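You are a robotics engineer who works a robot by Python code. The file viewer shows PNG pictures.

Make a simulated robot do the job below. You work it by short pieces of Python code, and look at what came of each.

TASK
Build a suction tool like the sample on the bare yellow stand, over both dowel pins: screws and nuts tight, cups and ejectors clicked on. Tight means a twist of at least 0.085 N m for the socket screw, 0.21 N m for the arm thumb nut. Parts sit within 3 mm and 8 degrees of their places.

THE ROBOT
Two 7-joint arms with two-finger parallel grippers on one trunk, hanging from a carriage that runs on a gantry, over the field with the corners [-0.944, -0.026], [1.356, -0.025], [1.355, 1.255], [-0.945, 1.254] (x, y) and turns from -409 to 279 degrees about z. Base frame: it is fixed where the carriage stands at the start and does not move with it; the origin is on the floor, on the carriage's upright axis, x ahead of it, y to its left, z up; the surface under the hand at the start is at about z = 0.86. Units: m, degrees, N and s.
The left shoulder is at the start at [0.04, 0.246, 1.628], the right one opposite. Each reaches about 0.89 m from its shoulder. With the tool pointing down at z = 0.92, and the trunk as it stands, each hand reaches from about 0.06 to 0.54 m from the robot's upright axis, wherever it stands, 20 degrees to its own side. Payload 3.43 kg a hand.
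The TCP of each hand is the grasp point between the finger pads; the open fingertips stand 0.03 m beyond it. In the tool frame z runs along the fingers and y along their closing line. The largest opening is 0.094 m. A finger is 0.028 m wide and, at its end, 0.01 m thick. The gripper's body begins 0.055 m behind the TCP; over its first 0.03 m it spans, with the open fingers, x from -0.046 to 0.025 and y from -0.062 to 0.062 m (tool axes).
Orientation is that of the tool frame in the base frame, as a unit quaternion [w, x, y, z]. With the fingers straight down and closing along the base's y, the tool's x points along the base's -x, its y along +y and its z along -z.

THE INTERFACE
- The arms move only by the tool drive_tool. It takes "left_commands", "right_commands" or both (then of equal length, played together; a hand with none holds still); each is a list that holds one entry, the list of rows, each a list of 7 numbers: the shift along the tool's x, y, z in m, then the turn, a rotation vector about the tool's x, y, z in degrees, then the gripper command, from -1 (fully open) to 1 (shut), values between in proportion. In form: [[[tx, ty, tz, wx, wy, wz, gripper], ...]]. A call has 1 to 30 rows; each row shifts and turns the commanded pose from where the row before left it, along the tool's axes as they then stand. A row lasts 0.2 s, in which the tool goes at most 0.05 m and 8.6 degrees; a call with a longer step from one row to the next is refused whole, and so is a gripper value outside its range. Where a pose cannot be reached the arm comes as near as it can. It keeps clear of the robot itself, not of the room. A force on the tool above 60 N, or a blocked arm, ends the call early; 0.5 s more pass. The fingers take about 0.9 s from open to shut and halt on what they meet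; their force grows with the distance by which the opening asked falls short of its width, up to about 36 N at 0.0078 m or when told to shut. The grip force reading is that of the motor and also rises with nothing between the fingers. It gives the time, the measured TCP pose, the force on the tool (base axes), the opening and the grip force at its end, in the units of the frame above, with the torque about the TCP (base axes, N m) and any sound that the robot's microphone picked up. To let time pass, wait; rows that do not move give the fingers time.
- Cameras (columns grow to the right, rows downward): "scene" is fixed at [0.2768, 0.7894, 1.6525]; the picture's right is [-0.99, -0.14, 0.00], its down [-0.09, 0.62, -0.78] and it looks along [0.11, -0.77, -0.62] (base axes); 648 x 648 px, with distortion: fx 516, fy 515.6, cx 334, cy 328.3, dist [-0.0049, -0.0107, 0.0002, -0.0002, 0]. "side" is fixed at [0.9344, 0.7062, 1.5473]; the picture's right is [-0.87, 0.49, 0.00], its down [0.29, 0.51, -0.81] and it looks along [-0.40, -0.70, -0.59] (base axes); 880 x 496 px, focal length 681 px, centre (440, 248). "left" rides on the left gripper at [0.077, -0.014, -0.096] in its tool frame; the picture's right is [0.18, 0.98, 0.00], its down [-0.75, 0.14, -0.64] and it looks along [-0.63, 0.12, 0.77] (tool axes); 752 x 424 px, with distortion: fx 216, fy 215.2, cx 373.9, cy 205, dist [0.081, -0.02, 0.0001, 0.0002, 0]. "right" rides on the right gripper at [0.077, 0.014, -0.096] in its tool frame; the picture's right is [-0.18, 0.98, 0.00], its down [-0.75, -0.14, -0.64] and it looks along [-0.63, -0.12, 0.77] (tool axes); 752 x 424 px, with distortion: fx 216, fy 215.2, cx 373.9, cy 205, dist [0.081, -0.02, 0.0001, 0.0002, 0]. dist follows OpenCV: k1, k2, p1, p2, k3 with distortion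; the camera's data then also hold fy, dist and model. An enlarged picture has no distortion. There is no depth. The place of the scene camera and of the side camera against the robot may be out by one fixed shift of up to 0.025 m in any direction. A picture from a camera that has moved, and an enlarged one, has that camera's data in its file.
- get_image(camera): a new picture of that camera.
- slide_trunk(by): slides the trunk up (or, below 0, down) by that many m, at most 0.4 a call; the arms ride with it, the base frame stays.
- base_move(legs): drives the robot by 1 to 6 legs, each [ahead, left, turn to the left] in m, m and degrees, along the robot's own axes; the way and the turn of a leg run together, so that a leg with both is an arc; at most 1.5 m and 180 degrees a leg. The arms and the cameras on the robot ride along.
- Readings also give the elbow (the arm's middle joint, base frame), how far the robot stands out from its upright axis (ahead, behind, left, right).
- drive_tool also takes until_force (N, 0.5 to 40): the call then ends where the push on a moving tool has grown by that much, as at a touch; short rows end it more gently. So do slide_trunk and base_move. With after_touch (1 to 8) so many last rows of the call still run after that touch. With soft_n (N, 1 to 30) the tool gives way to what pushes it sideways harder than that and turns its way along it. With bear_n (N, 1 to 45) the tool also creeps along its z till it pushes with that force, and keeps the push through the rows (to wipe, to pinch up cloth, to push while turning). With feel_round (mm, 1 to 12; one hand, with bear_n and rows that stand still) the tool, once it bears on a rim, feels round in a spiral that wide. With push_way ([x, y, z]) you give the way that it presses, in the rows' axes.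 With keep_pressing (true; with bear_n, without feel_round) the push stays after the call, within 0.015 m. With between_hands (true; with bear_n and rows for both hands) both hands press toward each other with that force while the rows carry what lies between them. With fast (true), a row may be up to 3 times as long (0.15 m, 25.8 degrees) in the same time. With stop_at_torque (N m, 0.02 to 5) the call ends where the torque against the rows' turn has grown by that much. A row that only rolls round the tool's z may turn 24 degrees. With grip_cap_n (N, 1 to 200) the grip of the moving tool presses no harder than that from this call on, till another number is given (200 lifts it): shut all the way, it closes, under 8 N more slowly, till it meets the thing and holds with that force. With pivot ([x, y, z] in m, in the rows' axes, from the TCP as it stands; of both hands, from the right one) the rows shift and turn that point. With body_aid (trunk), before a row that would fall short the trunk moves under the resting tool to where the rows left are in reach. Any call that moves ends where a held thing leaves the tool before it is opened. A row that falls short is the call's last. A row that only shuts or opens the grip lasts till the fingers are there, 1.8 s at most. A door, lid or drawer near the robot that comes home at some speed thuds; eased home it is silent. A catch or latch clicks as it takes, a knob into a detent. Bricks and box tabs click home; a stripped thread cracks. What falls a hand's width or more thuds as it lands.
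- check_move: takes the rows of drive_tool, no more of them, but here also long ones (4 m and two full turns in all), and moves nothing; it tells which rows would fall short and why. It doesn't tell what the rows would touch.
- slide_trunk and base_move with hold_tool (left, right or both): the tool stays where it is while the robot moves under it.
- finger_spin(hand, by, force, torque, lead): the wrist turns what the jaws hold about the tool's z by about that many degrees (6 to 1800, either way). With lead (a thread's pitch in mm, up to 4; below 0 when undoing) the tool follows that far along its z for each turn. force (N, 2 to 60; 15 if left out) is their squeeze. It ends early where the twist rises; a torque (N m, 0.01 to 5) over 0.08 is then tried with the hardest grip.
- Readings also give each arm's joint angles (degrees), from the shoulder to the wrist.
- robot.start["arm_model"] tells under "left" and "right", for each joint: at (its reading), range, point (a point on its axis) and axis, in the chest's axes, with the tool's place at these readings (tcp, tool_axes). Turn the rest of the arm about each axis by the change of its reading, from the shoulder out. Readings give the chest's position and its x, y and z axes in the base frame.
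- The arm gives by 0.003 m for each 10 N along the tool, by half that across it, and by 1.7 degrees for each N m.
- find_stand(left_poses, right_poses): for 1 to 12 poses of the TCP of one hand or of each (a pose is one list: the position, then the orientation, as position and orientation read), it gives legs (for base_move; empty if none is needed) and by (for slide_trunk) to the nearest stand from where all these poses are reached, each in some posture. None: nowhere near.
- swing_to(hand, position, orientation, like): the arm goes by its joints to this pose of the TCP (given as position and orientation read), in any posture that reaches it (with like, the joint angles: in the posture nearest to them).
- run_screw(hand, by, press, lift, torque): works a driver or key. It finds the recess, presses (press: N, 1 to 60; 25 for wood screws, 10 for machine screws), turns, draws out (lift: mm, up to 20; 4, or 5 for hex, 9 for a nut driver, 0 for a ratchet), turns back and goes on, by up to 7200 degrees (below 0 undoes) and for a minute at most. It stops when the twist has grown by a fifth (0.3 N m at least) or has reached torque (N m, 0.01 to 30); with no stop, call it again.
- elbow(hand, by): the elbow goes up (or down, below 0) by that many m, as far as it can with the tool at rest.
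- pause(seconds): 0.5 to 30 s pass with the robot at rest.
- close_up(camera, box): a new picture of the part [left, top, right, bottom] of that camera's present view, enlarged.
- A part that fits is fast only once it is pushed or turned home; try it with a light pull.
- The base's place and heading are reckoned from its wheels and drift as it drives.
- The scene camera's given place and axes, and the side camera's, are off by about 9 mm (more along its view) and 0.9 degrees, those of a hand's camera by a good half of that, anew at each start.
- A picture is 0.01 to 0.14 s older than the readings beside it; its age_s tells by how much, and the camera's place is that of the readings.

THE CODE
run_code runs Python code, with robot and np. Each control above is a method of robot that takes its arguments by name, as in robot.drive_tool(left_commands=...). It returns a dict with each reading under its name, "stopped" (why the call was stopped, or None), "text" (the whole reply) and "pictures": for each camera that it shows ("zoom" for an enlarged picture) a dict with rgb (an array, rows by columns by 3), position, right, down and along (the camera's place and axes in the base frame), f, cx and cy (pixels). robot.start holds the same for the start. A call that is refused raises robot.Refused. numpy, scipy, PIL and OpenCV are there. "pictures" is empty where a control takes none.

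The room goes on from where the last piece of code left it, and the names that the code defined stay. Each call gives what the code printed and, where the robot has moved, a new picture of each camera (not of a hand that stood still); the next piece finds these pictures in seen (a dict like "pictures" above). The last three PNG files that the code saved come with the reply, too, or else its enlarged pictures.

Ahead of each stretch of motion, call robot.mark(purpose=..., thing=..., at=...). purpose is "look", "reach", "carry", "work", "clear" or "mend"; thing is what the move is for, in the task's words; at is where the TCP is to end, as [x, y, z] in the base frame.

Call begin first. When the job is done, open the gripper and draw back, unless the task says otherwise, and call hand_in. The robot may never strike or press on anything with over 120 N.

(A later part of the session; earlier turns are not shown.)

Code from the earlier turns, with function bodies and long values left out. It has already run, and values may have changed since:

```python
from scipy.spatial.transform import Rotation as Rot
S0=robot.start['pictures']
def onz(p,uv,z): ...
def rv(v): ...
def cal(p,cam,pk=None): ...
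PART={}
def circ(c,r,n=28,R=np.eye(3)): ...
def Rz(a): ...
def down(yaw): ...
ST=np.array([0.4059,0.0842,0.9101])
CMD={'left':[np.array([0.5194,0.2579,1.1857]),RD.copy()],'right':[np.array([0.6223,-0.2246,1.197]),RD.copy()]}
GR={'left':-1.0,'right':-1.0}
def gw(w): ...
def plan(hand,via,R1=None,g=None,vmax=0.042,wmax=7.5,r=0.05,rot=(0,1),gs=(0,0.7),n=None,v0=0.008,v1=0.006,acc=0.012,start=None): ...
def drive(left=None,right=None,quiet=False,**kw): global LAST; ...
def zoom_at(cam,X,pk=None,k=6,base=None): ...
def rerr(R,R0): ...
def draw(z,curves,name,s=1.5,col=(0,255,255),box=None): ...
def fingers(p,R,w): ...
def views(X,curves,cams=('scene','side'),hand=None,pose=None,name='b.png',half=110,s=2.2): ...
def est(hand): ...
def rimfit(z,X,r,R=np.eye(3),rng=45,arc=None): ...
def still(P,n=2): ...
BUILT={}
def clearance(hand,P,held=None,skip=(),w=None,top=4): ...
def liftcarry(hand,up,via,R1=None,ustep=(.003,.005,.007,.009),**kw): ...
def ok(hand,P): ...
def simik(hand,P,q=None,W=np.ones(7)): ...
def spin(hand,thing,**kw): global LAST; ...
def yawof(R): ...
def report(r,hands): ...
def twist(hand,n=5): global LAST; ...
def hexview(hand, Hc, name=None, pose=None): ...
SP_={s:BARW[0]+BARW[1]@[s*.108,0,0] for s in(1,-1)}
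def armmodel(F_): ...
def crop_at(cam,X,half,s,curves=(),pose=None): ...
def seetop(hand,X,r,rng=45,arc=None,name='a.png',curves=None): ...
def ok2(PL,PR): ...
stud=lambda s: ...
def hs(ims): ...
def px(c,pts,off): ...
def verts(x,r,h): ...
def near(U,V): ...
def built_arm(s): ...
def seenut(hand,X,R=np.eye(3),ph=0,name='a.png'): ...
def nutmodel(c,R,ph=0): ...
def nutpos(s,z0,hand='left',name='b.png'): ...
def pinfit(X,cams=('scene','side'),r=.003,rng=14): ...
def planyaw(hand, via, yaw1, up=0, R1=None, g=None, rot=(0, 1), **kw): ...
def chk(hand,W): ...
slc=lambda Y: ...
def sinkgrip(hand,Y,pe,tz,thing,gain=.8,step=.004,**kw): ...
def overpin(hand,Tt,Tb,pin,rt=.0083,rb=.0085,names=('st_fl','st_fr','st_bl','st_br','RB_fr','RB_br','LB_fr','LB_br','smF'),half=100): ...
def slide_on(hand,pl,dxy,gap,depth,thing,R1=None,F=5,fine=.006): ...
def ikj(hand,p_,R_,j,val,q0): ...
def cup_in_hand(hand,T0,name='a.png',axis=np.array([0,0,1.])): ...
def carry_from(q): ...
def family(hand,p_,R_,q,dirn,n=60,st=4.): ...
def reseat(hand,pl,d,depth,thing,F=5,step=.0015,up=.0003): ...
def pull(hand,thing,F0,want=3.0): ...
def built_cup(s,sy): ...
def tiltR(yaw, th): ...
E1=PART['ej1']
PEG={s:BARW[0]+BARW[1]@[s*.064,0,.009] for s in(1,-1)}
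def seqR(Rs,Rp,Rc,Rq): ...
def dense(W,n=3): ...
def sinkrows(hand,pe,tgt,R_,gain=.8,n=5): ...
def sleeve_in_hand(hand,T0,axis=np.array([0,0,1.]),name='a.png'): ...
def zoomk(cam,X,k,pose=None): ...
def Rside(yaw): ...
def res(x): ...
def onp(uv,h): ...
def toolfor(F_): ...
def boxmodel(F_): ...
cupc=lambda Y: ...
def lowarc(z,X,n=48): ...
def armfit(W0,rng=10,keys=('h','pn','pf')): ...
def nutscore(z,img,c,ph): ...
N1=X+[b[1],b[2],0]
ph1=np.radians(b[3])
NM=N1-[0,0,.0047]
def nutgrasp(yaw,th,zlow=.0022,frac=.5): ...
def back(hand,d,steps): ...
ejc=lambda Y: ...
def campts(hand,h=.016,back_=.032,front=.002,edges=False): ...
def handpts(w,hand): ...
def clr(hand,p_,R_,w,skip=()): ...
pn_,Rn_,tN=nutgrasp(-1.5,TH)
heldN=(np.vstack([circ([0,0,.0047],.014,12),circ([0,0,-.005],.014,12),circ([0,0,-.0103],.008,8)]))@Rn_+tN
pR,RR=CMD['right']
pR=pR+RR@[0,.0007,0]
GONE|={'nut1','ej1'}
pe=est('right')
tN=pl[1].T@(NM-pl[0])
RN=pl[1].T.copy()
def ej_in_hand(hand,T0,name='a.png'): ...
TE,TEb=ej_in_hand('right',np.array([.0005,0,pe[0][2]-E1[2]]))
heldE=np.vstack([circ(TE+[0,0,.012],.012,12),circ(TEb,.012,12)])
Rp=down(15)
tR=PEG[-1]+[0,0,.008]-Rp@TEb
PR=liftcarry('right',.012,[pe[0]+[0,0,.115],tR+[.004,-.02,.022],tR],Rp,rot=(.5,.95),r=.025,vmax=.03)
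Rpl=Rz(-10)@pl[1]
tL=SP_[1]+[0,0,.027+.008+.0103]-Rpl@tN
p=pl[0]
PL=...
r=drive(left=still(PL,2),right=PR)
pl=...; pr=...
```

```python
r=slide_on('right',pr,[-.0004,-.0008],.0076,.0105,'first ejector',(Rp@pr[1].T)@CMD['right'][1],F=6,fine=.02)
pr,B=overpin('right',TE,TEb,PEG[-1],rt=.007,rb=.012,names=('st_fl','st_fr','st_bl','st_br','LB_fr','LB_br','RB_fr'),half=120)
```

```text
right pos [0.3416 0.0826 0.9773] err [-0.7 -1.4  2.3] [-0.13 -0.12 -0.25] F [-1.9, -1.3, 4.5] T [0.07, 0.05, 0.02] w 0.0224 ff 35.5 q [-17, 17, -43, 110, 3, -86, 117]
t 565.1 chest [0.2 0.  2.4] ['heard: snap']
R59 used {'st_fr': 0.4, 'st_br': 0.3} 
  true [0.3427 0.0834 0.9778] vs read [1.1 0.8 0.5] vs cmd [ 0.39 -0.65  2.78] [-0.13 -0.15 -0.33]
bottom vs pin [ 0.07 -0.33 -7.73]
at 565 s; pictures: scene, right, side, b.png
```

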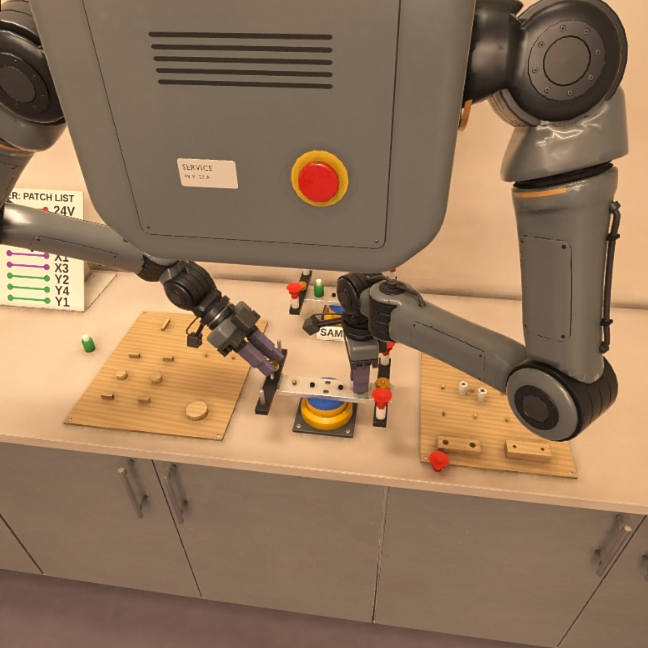

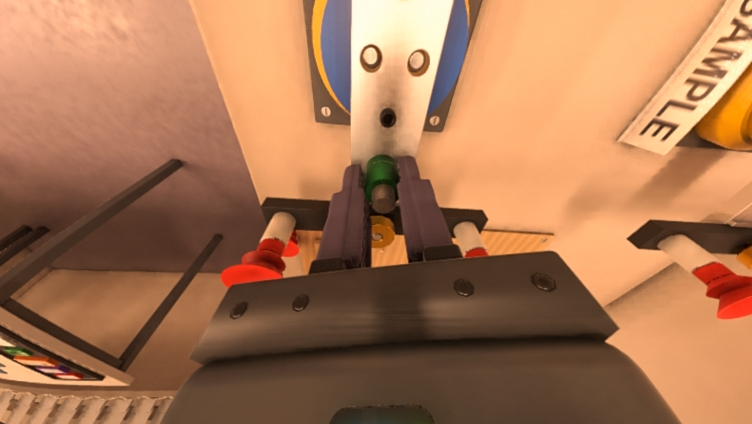

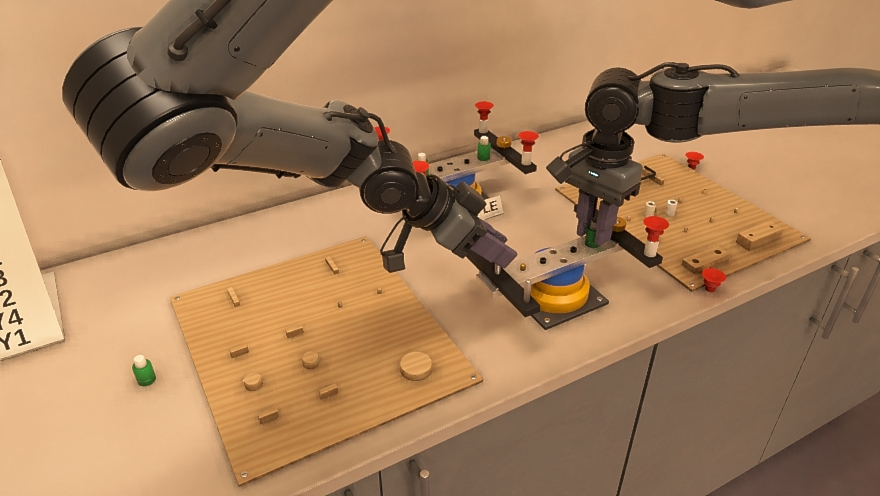

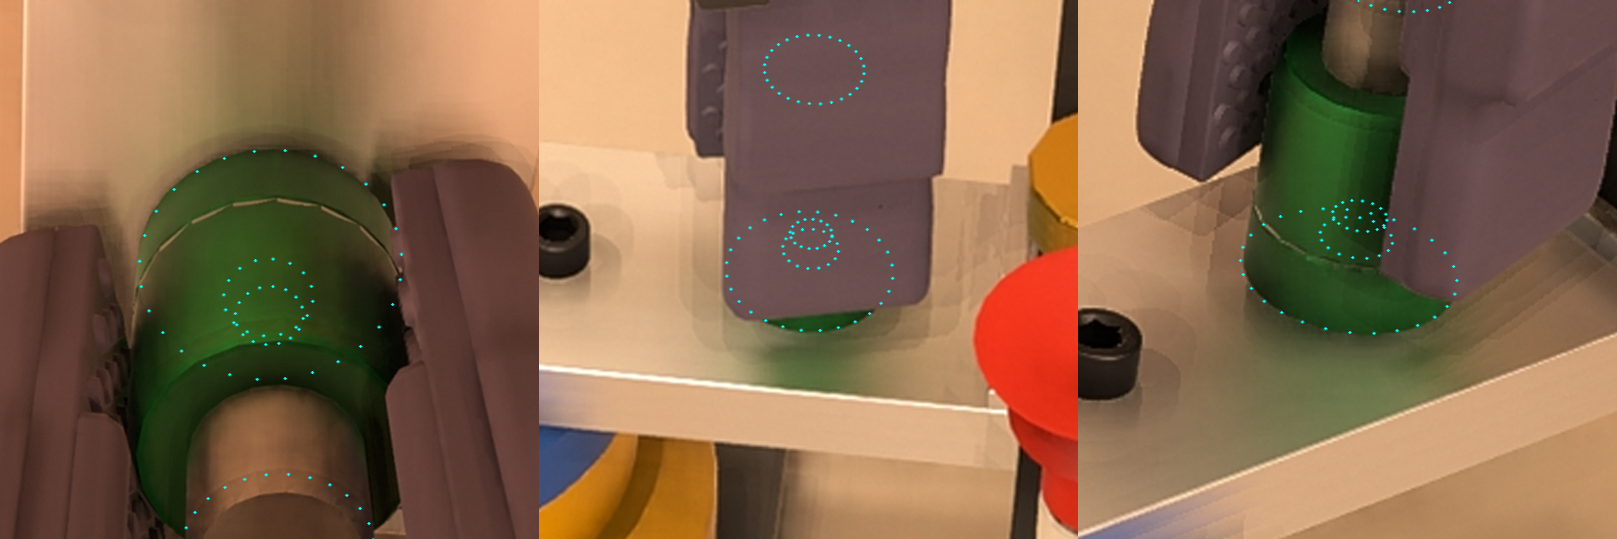

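```python
r=pull('right','first ejector',4.5,3.5)
pl=est('left')
r=slide_on('left',pl,[.0002,-.0003],.0062,.0115,'second thumb nut',None,F=5,fine=.02)
tN2=tN+pl[1].T@[-.0008,-.0002,.0015]
pl=est('left'); Xn=pl[0]+pl[1]@tN2+[0,0,.0047]; print('nut top vs stud',((Xn-SP_[1])*1000).round(2))
views(Xn-[0,0,.01],nutmodel(Xn,pl[1]@RN,ph1)+stud(1)+[circ(Xn-[0,0,.015],.008)],hand='left',pose=pl,half=110,s=2.5,name='c.png')
```

```text
right pos [0.3416 0.0826 0.9773] err [-0.7 -1.4 -0.1] [-0.25 -0.14 -0.37] F [-0.69, -3.14, -2.65] T [0.19, -0.07, -0.12] w 0.0224 ff 36.2 q [-17, 17, -43, 110, 4, -86, 117]
t 566.0 chest [ 0.1 -0.1  2.3] []
asked up 2.4 rose 0.0
STOPPED: stopped in row 7 (left hand): the force on the tool changed by as much as was asked; the commanded pose now lies on the row's line, as far along as th
left pos [0.5251 0.0791 0.9929] err [-0.4 -0.5 12.3] [ 0.07  0.26 -0.11] F [0.7, 0.0, -0.4] T [0.0, -0.03, 0.01] w 0.0262 ff 36.4 q [14, 51, -67, 103, -41, 0, 9]
t 567.9 chest [ 0.3 -0.1  2.3] []
nut top vs stud [-0.76 -1.86 43.34]
at 568 s; pictures: scene, left, side, c.png
```

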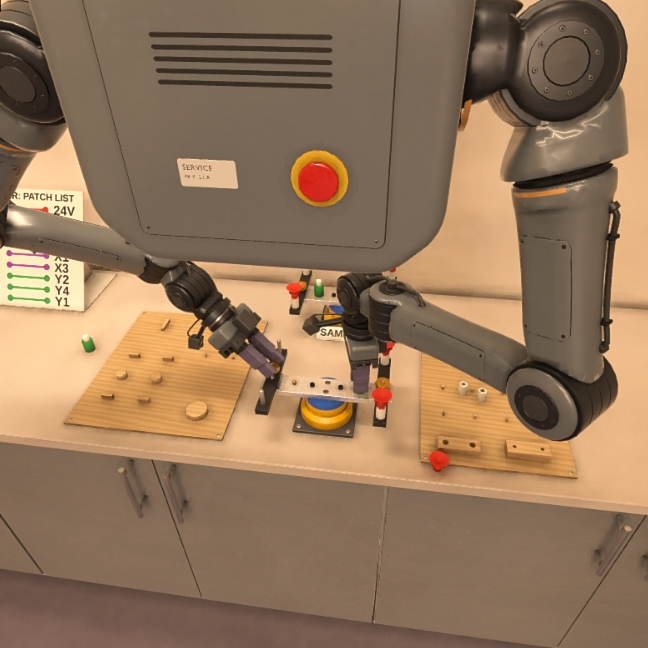

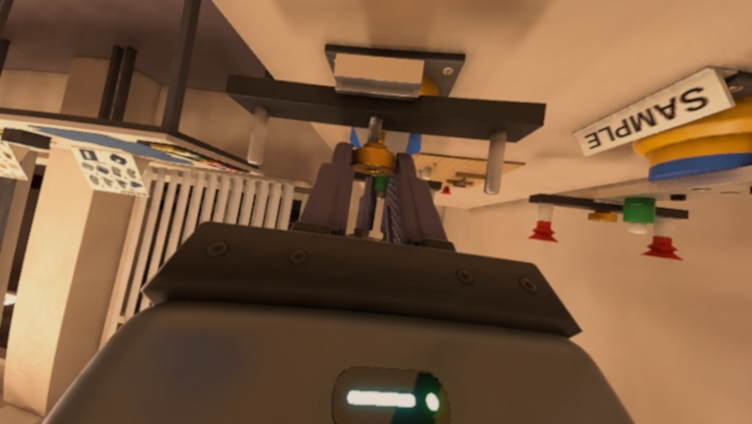

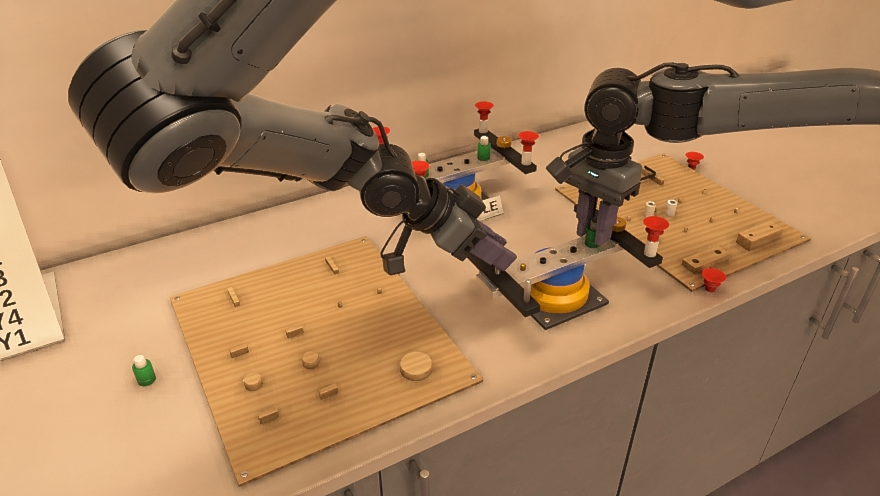

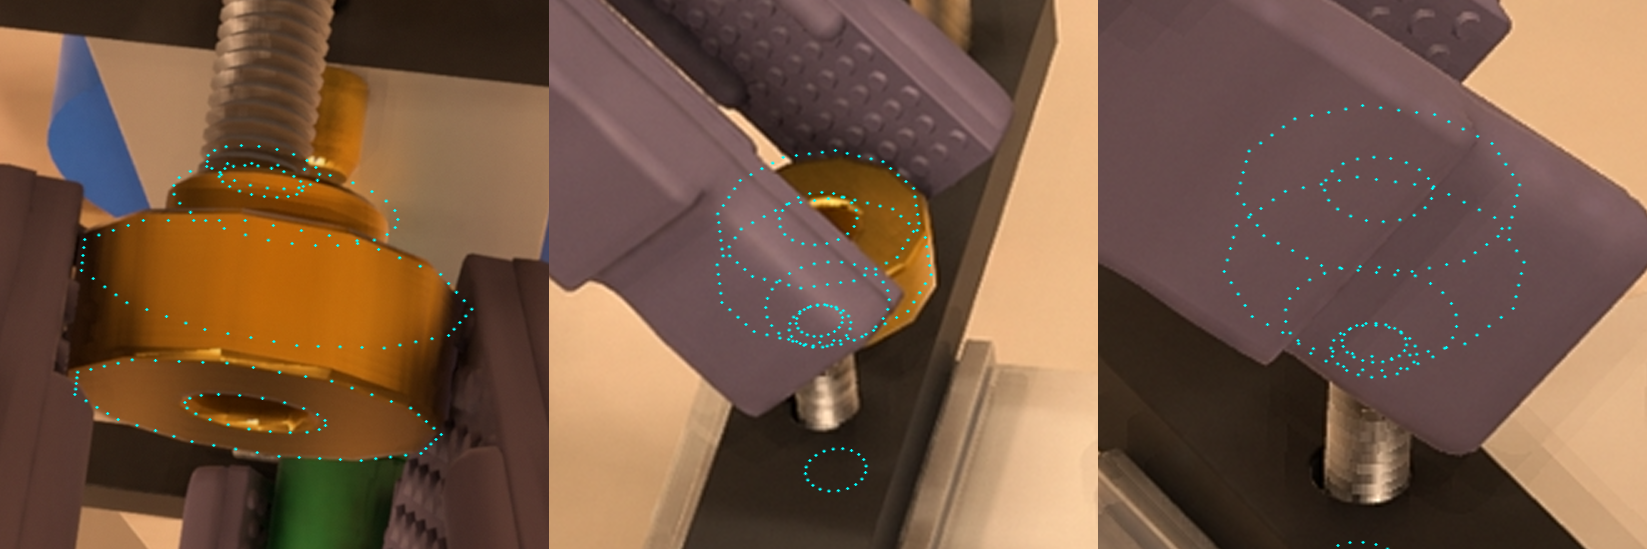

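```python
r=reseat('left',pl,[.0009,.0013],.012,'second thumb nut')
pl=est('left'); Xn=pl[0]+pl[1]@tN2+[0,0,.0047]; print('nut top vs stud',((Xn-SP_[1])*1000).round(2))
views(Xn-[0,0,.01],nutmodel(Xn,pl[1]@RN,ph1)+stud(1)+[circ(Xn-[0,0,.015],.008)],hand='left',pose=pl,half=110,s=2.5,name='c.png')
```

```text
left pos [0.5261 0.0793 0.9823] err [ 0.4 -1.1  1.7] [ 0.17  0.25 -0.15] F [-0.1, 2.0, 5.2] T [0.02, -0.03, -0.03] w 0.0262 ff 35.9 q [14, 51, -67, 101, -40, 1, 7]
t 570.4 chest [0.3 0.  2.5] []
nut top vs stud [ 0.33 -1.02 32.95]
at 570 s; pictures: scene, left, side, c.png
```

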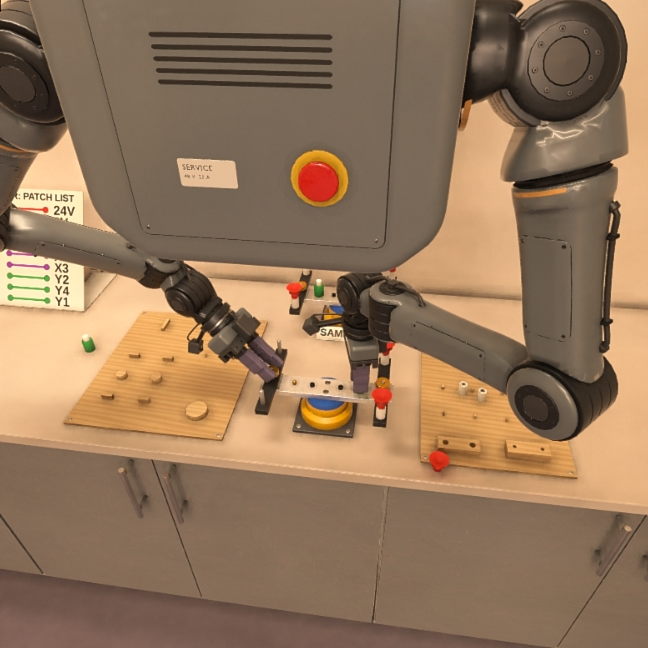

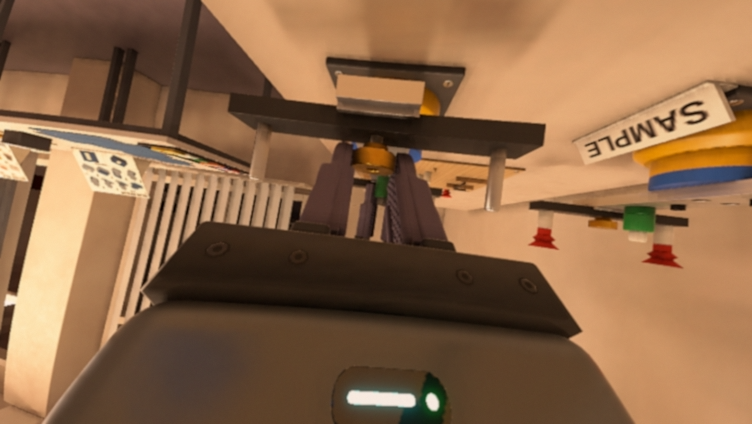

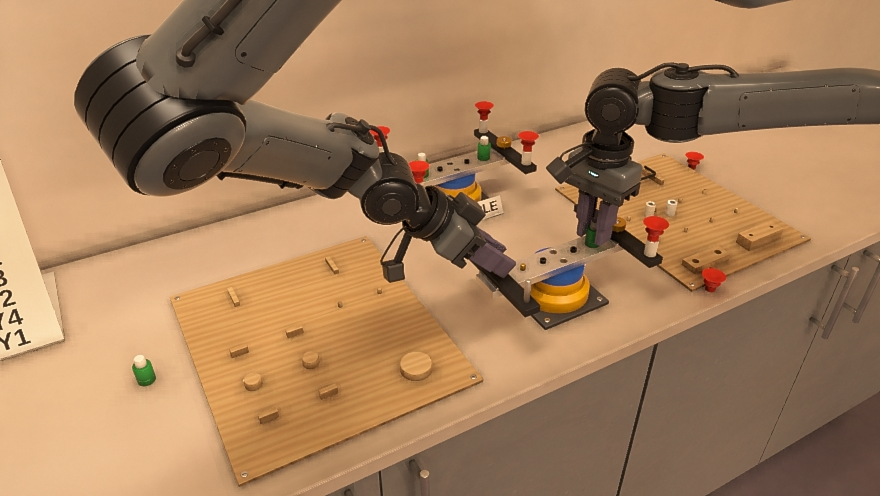

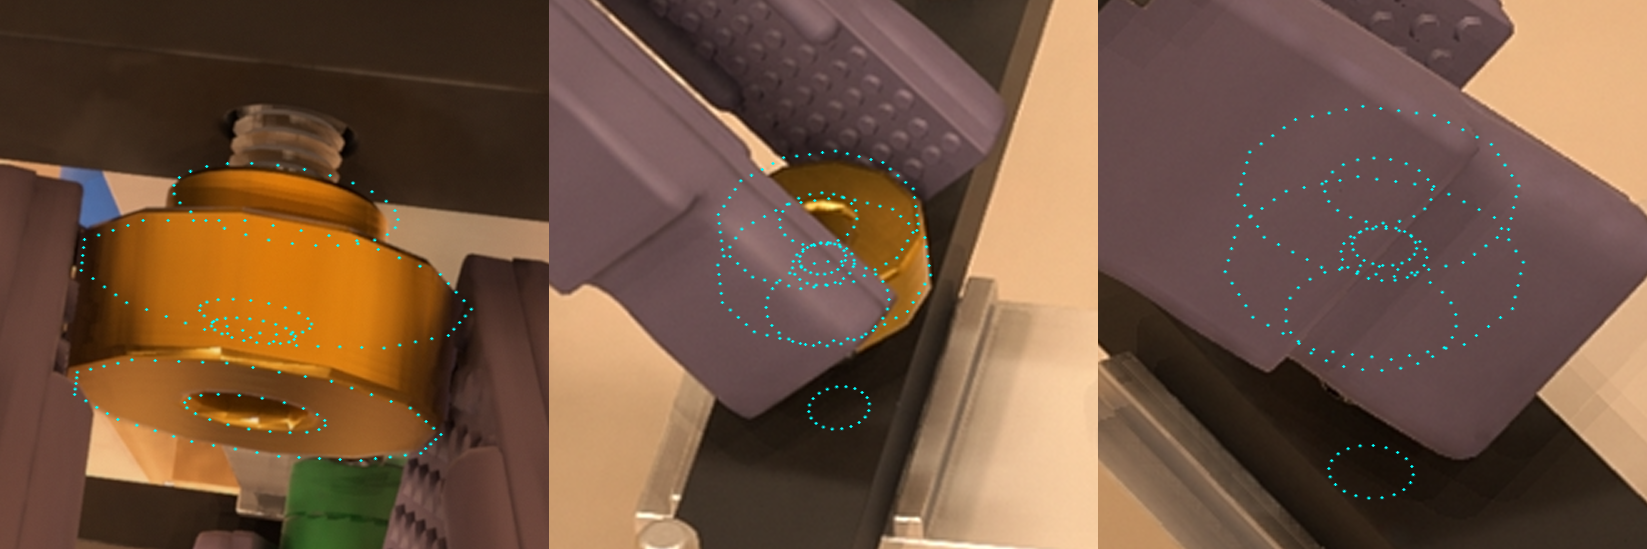

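```python
BUILT['ej-1']=('c',PEG[-1]+[0,0,.020],.012,.028); BUILT['ejt-1']=('c',PEG[-1]+[0,0,.032],.007,.012); BUILT['nut1b']=('c',SP_[1]+[0,0,.032],.0135,.010)
pl=est('left'); pe=est('right'); CMD['left']=[pl[0].copy(),pl[1].copy()]; CMD['right']=[pe[0].copy(),pe[1].copy()]; g0=dict(GR)
GR['left']=gw(.038); GR['right']=gw(.034)
C_=SP_[1]+[0,0,.0273]; t0=pl[1].T@(C_-pl[0]); yw=-11.5; Rv=down(yw); w=Rot.from_matrix(pl[1].T@Rv).as_rotvec(); print(t0)
PL=[(pl[0],pl[1],GR['left'])]*3
for a in np.linspace(0,1,9)[1:]:
    R_=pl[1]@rv(w*a); PL.append((C_-R_@(t0*(1-a)+np.array([0,0,.0267])*a),R_,GR['left']))
S3=PART['sl3']; p=pe[0]
PR=liftcarry('right',.03,[p+[-.03,0,.036],np.array([.22,.07,1.01]),S3+[.005,.003,.085],S3+[0,0,.036]],down(12),g=gw(.027),r=.03,ustep=(.007,.011,.012))
clearance('left',PL); clearance('right',PR,top=5); print(simik('left',PL)[-1].round(),simik('right',PR)[-1].round()); ok2(PL,PR); GR.update(g0)
```

```text
[ 0.00726673 -0.00057543  0.02431365]
11 rows; clearance mm: [('nut1b', np.float64(4.9), 0), ('myarm1', np.float64(5.7), 3), ('stud1', np.float64(14.4), 0), ('mybar', np.float64(17.7), 3)]
12 rows; clearance mm: [('ej-1', np.float64(4.4), 0), ('sl3', np.float64(7.8), 11), ('ejt-1', np.float64(9.3), 3), ('sl4', np.float64(12.4), 11), ('myarm-1', np.float64(13.7), 0)]
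[ 25.  30. -75. 107. -81. -58.  53.] [-19.  -2.   8.  98.  -5. -79.  76.]
12 every row is in reach
at 570 s; pictures: scene, side
```

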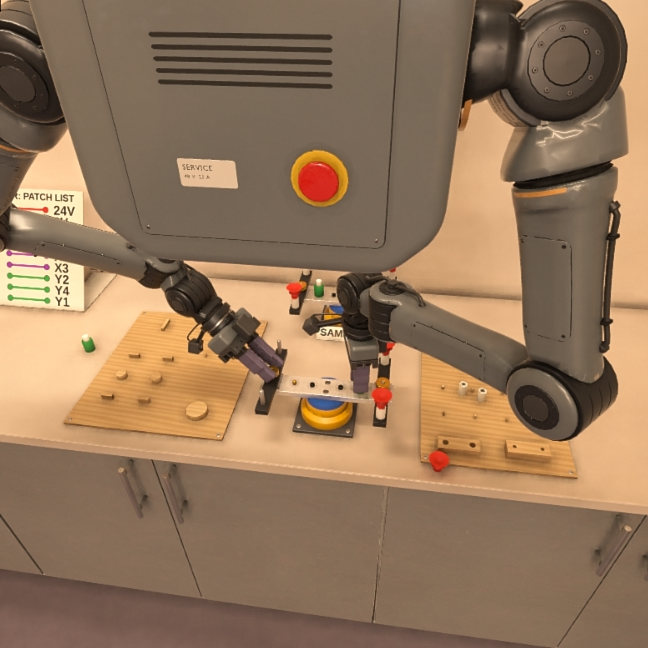

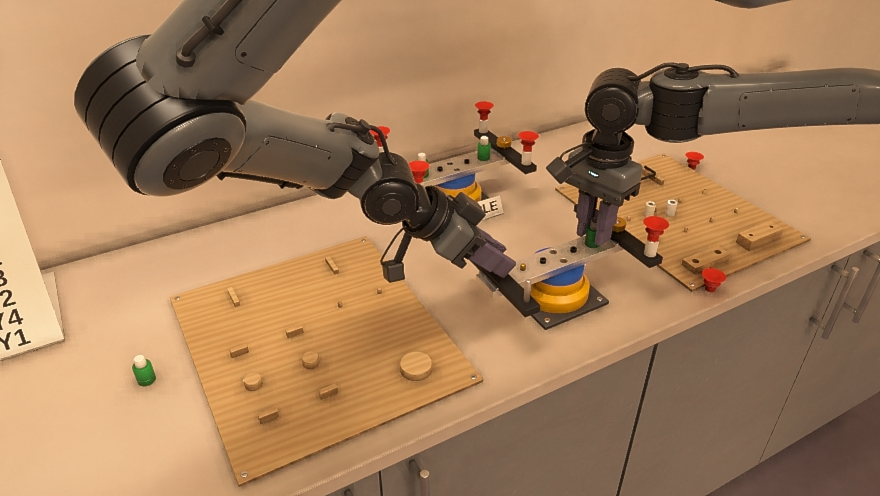

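```python
robot.mark(purpose='clear',thing='second thumb nut and first ejector',at=[round(float(x),4) for x in pl[0]])
drive(left=[(*CMD['left'],gw(.038))],right=[(*CMD['right'],gw(.034))])
robot.mark(purpose='reach',thing='second thumb nut, upright grip (left hand); third sleeve (right hand)',at=[round(float(x),4) for x in PL[-1][0]])
drive(left=PL[1:]+[PL[-1]]*2,right=still(PR,1))
pl=est('left'); Xn=SP_[1]+[0,0,.032]; z=zoom_at('left',Xn,pl); Yn,o_,e_=rimfit(z,Xn,.0046,rng=30); print('nut in tool',(pl[1].T@(Yn-pl[0])*1000).round(2),'vs stud',((Yn-Xn)*1000).round(2),'tilt',rerr(pl[1],down(yawof(pl[1]))))
nutpos(1,.032)
Y,pe=seetop('right',S3,.0083,rng=35,curves=slc)
```

```text
left pos [0.5262 0.0791 0.9823] err [ 0.3 -0.7  0.1] [-0.01 -0.1  -0.02] F [0.08, 0.43, -0.07] T [-0.02, 0.02, 0.01] w 0.0383 ff 0.0 q [14, 51, -67, 101, -40, 1, 7]
right pos [0.3416 0.0827 0.9772] err [-0.1  0.1 -0.4] [-0.01  0.06  0.1 ] F [0.01, -0.34, 0.01] T [-0.01, -0.02, 0.0] w 0.0341 ff 0.1 q [-17, 17, -43, 110, 4, -86, 117]
t 571.9 chest [0.2 0.2 2.4] []
left pos [0.5127 0.0831 0.9863] err [-0.7  0.1 -0.8] [ 0.09 -0.24  0.1 ] F [-0.7, 0.2, 0.3] T [0.02, -0.02, 0.0] w 0.0383 ff 0.0 q [26, 30, -77, 107, -80, -58, 54]
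right pos [ 0.1309 -0.0045  0.9285] err [-0.2  0.   1.8] [ 0.24 -0.09 -0.1 ] F [-0.1, -0.5, -0.3] T [0.01, 0.0, 0.0] w 0.0274 ff 0.0 q [-19, -2, 8, 98, -3, -80, 73]
t 574.6 chest [0.1 0.1 2.8] []
nut in tool [-6.000e-02 -1.000e-02  2.149e+01] vs stud [-1.58  0.4   0.  ] tilt [-0.1  -0.16 -0.  ]
[('scene', np.float64(27.4), np.float64(23.8), 0.69), ('side', np.float64(27.4), np.float64(27.5), 0.58)]
top vs model [-0.8  -0.52  0.  ] vs tcp [ -0.75  -0.98 -38.16] 0.94 0.55 | est-cmd [-0.05  0.46  2.16] [ 0.19 -0.11 -0.13]
at 575 s; pictures: scene, right, left, side, b.png, a.png
```

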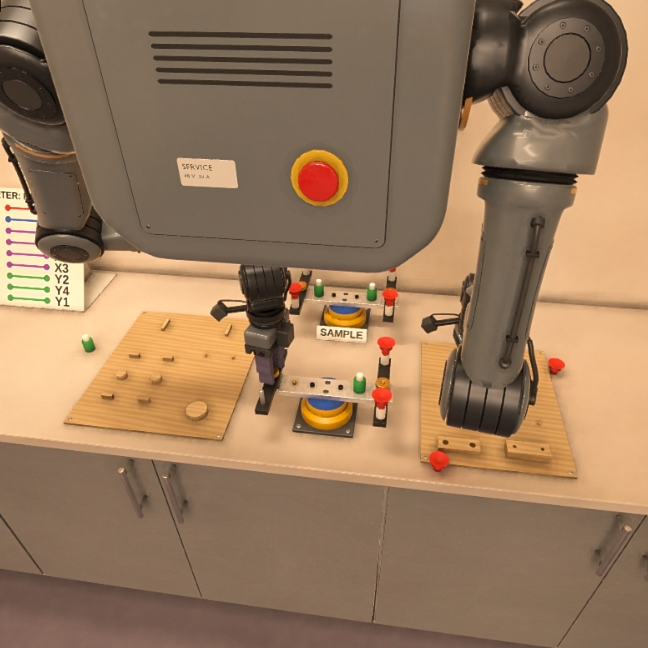

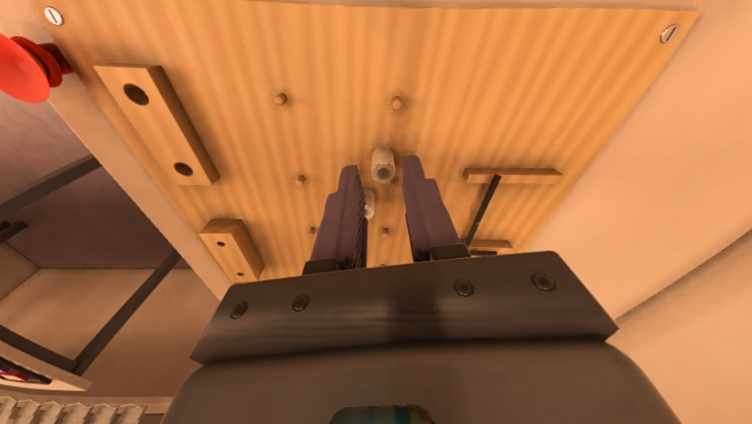

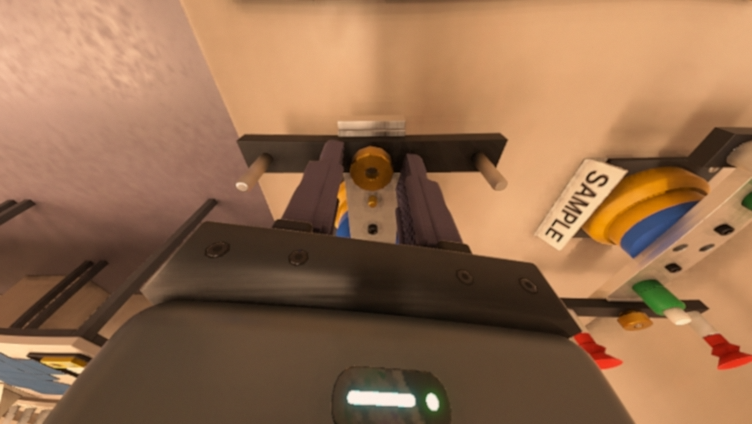

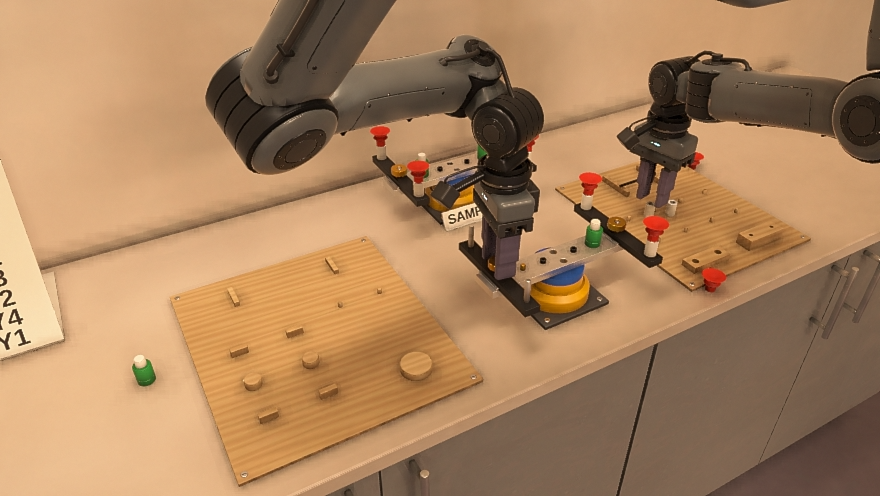

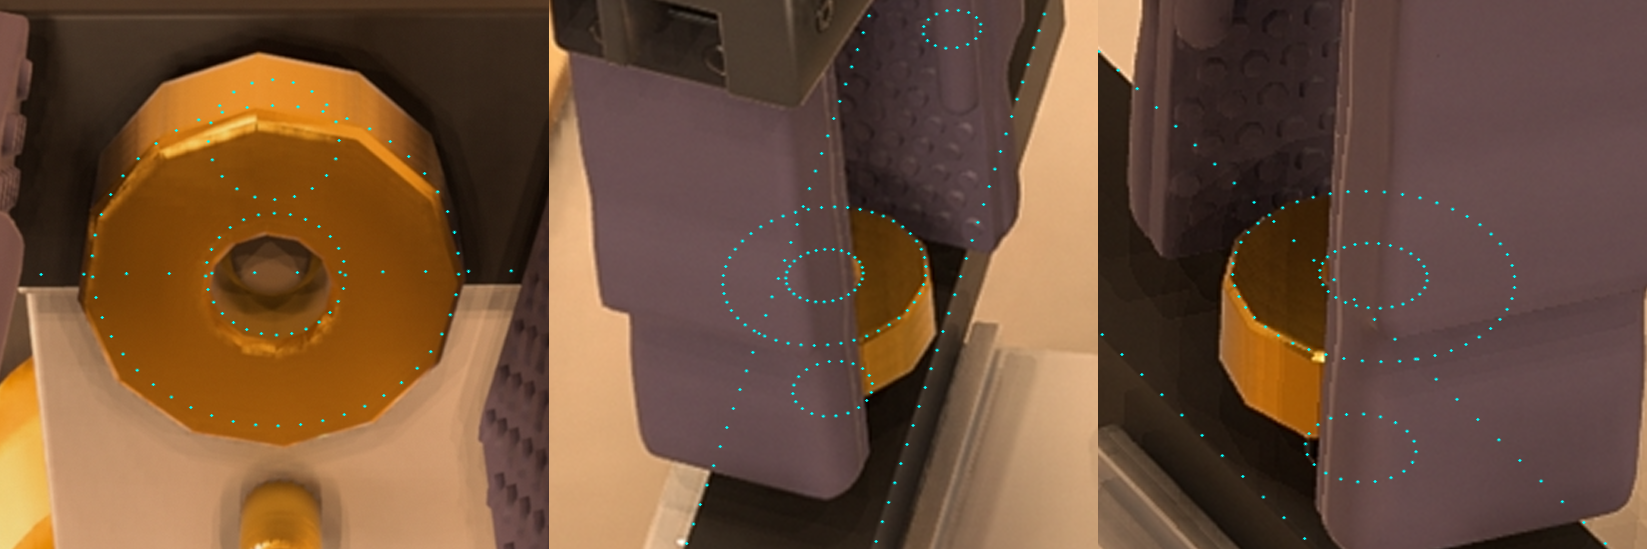

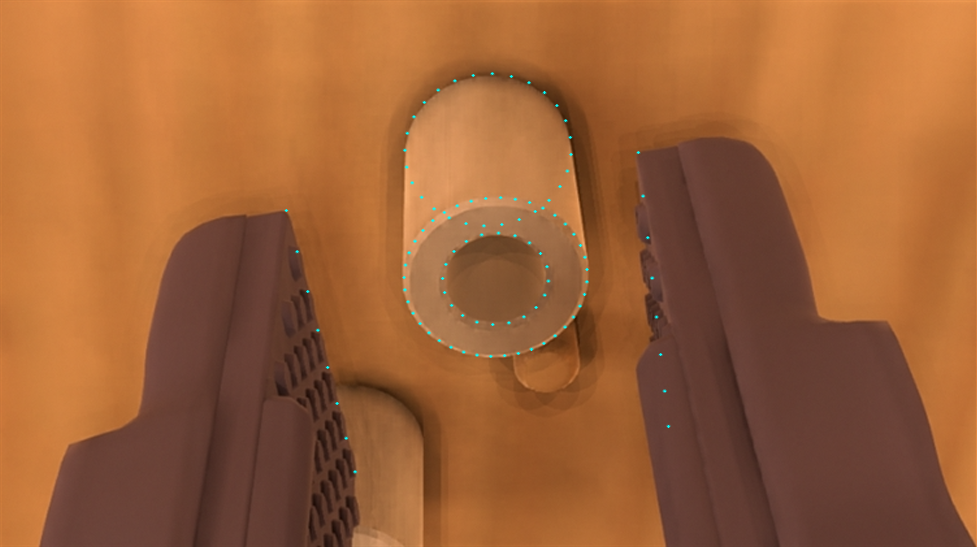

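```python
r=spin('left','second thumb nut',by=1800,force=15,lead=1.2,torque=.3)
nutpos(1,.029)
```

```text
left pos [0.514  0.0839 0.9826] err [0. 0. 0.] [-0.56  0.4  -0.  ] F [-0.15, 0.01, -0.08] T [0.0, -0.02, 0.01] w 0.0417 ff 0.1 q [60, 23, -121, 110, -56, -40, -169]
t 635.5 chest [0.2 0.2 2.8] ['fingers rolled: 1140.0', 'strokes: 7']
yaw 108.7 {'left_mean force': [-0.15, 0.01, -0.08], 'right_mean force': [0.1, -0.07, -0.21], 'fingers rolled': 1140.0, 'strokes': 7}
[('scene', np.float64(28.15), np.float64(0.4), 1.0), ('side', np.float64(21.55), np.float64(11.4), 0.75)]
at 636 s; pictures: scene, left, side, b.png
```

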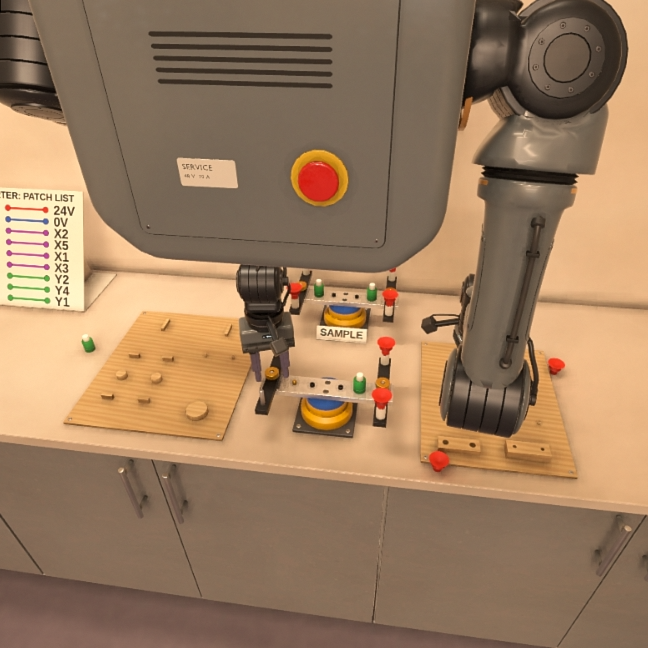

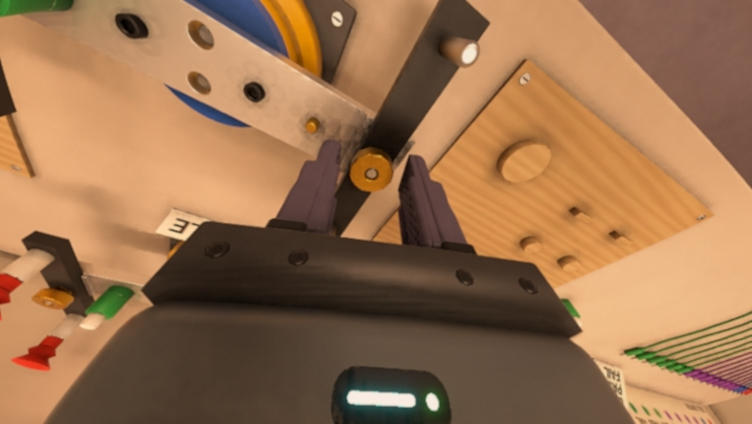

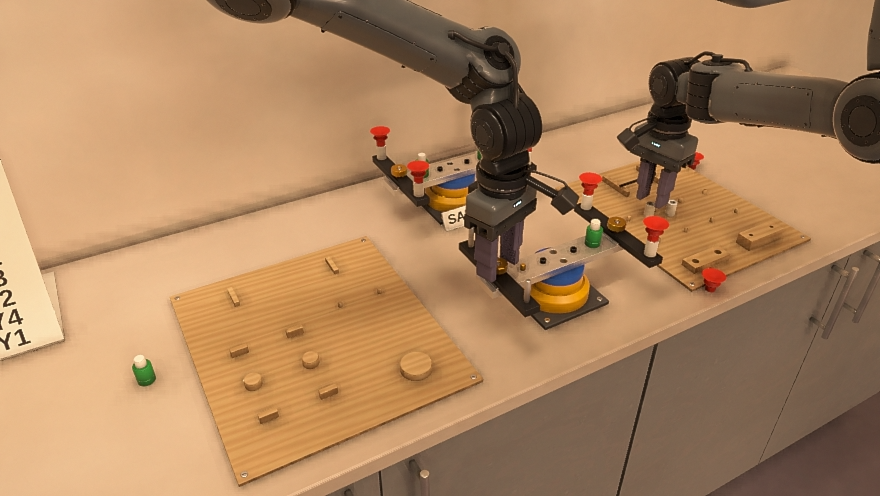

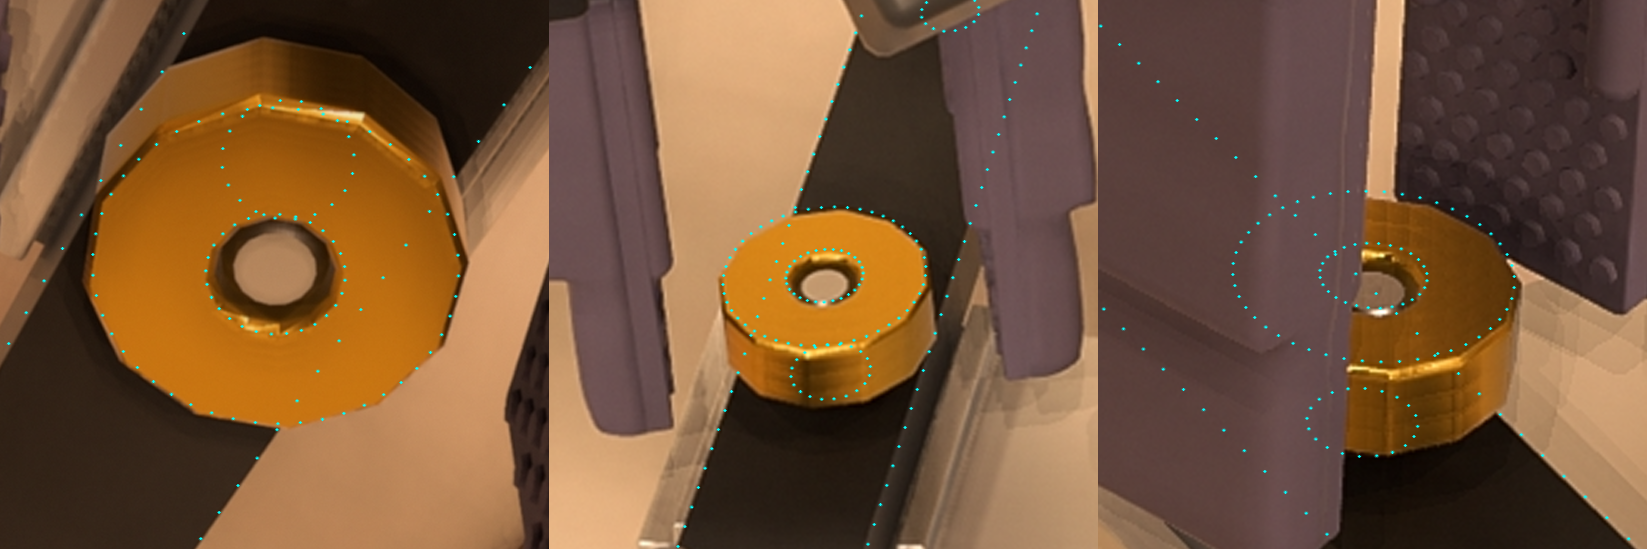

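```python
r=spin('left','second thumb nut',by=900,force=15,lead=1.2,torque=.3)
nutpos(1,.027)
```

```text
STOPPED: the twist at the wrist rose to the torque asked for
left pos [0.5138 0.0832 0.9792] err [0. 0. 0.] [-0.27  0.18  0.  ] F [-0.19, -0.15, -0.13] T [-0.01, 0.01, 0.04] w 0.0413 ff 0.1 q [44, 29, -101, 108, -66, -48, -84]
t 680.4 chest [0.2 0.2 2.8] ['fingers rolled: 441.0', 'strokes: 5', 'stopped: the twist at the wrist rose to the torque asked for']
yaw -156.6 {'left_mean force': [-0.19, -0.15, -0.13], 'right_mean force': [-0.1, 0.09, 0.12], 'fingers rolled': 441.0, 'strokes': 5}
[('scene', np.float64(20.0), np.float64(23.3), 0.31), ('side', np.float64(27.05), np.float64(0.2), 1.0)]
at 680 s; pictures: scene, left, side, b.png
```

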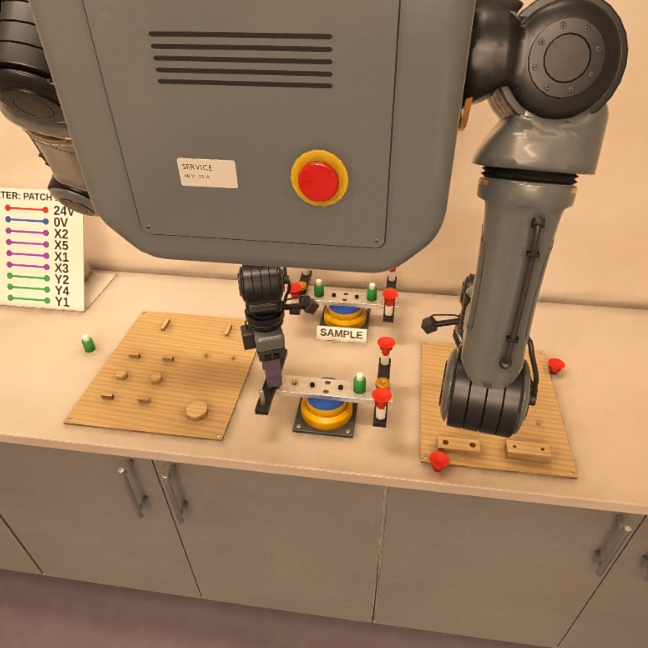

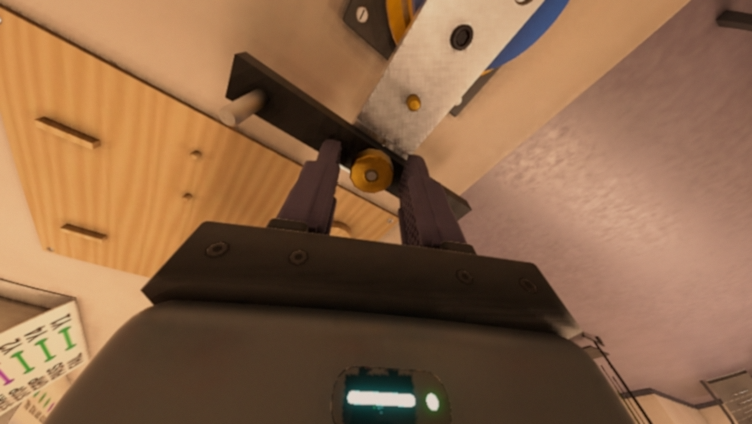

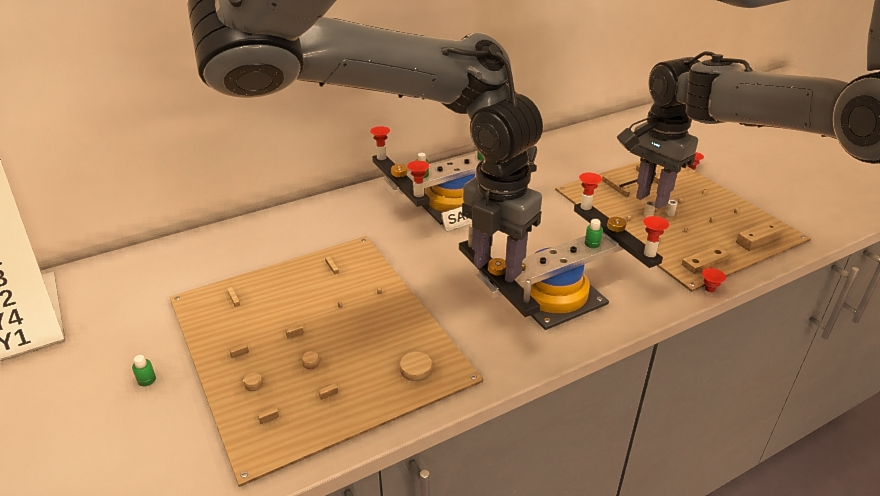

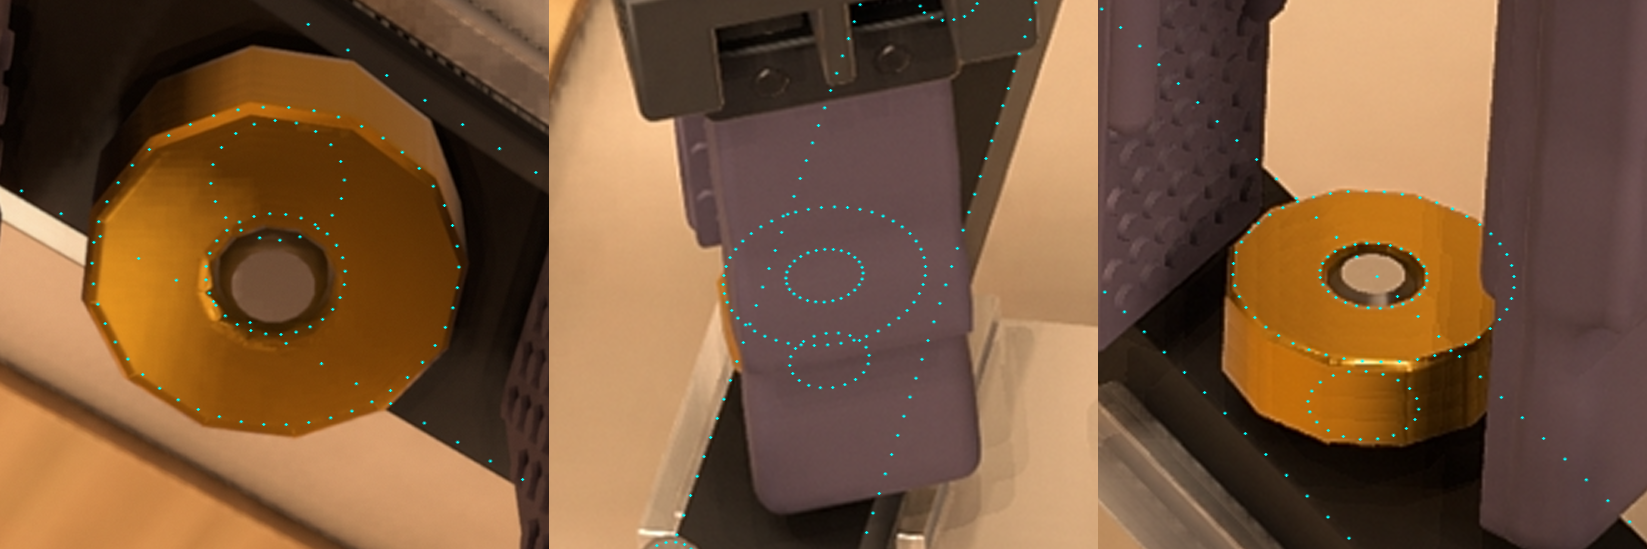

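```python
BUILT.pop('nut1b'); BUILT['nut1b']=('c',SP_[1]+[0,0,.027],.014,.015)
cs=cal(S0['side'],'side',None); cc=cal(S0['scene'],'scene',None); zt=ST[2]-.05
print(onz(cs,np.array([63,340]),zt),onz(cs,np.array([60,273]),zt),onz(cc,np.array([84,310]),zt),onz(cc,np.array([115,273]),zt))
A_=onz(cs,np.array([63,340]),zt)
BUILT['sign']=('b',np.array([A_[0]+.14,A_[1]-.07,1.0]),(.15,.075,.15),np.eye(3))
E2=PART['ej2']; pl=est('left'); CMD['left']=[pl[0].copy(),pl[1].copy()]; p,R=CMD['left']
for yw in(-90,-60,-30):
    PL=liftcarry('left',.016,[p+[.04,0,.03],np.array([.8,.0,1.0]),E2+[-.01,0,.08],E2+[0,0,.024]],down(yw),g=gw(.034),rot=(.05,.9),gs=(.2,.8),ustep=(.006,.01),vmax=.045)
    clearance('left',PL); Q=simik('left',PL+[(E2+[0,0,.003],down(yw),1)]); print(yw,Q[-1].round(),clr('left',E2+[0,0,.003],down(yw),.034,('ej2','table'))); ok('left',PL)
    sv=CMD['left']; CMD['left']=[E2+[0,0,.003],down(yw)]; tg=PEG[1]+[0,0,.052]
    P2=liftcarry('left',.012,[E2+[-.01,0,.12],tg+[.12,-.01,.04],tg+[.01,0,.03],tg],down(0),rot=(.1,.85),vmax=.045); Q2=simik('left',P2,Q[-1]); print('   ',len(P2),Q2[-1].round(),Q2[:,4].min().round()); CMD['left']=sv
```

```text
[ 1.0794034  -0.17916036  0.85935739] [ 1.06880888 -0.35092599  0.85935739] [ 1.08384058 -0.18542211  0.85935739] [ 1.08709316 -0.36531725  0.85935739]
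17 rows; clearance mm: [('ej2', np.float64(4.0), 16), ('nut1b', np.float64(6.6), 0), ('myarm1', np.float64(7.8), 0), ('stud1', np.float64(15.5), 2)]
-90 [ 41.  59. -93.  56. -38.   4. -91.] [(38.9, 'LB'), (55.0, 'sign'), (76.7, 'chockA')]
17 every row is in reach
    22 [ 37.  22. -90. 104. -80. -52.  77.] -86.0
19 rows; clearance mm: [('ej2', np.float64(4.1), 18), ('nut1b', np.float64(6.6), 0), ('myarm1', np.float64(7.8), 0), ('stud1', np.float64(15.4), 2)]
-60 [ 39.  59. -89.  55. -39.   3. -63.] [(35.5, 'LB'), (45.2, 'sign'), (76.3, 'chockA')]
19 every row is in reach
    20 [ 37.  22. -89. 104. -80. -52.  77.] -86.0
23 rows; clearance mm: [('ej2', np.float64(4.5), 22), ('nut1b', np.float64(6.6), 0), ('myarm1', np.float64(7.8), 0), ('stud1', np.float64(15.4), 2)]
-30 [ 37.  59. -85.  55. -40.   2. -35.] [(40.2, 'LB'), (83.7, 'sign'), (89.1, 'chockA')]
23 every row is in reach
    20 [ 36.  22. -89. 104. -81. -53.  77.] -87.0
at 680 s; pictures: scene, side
```

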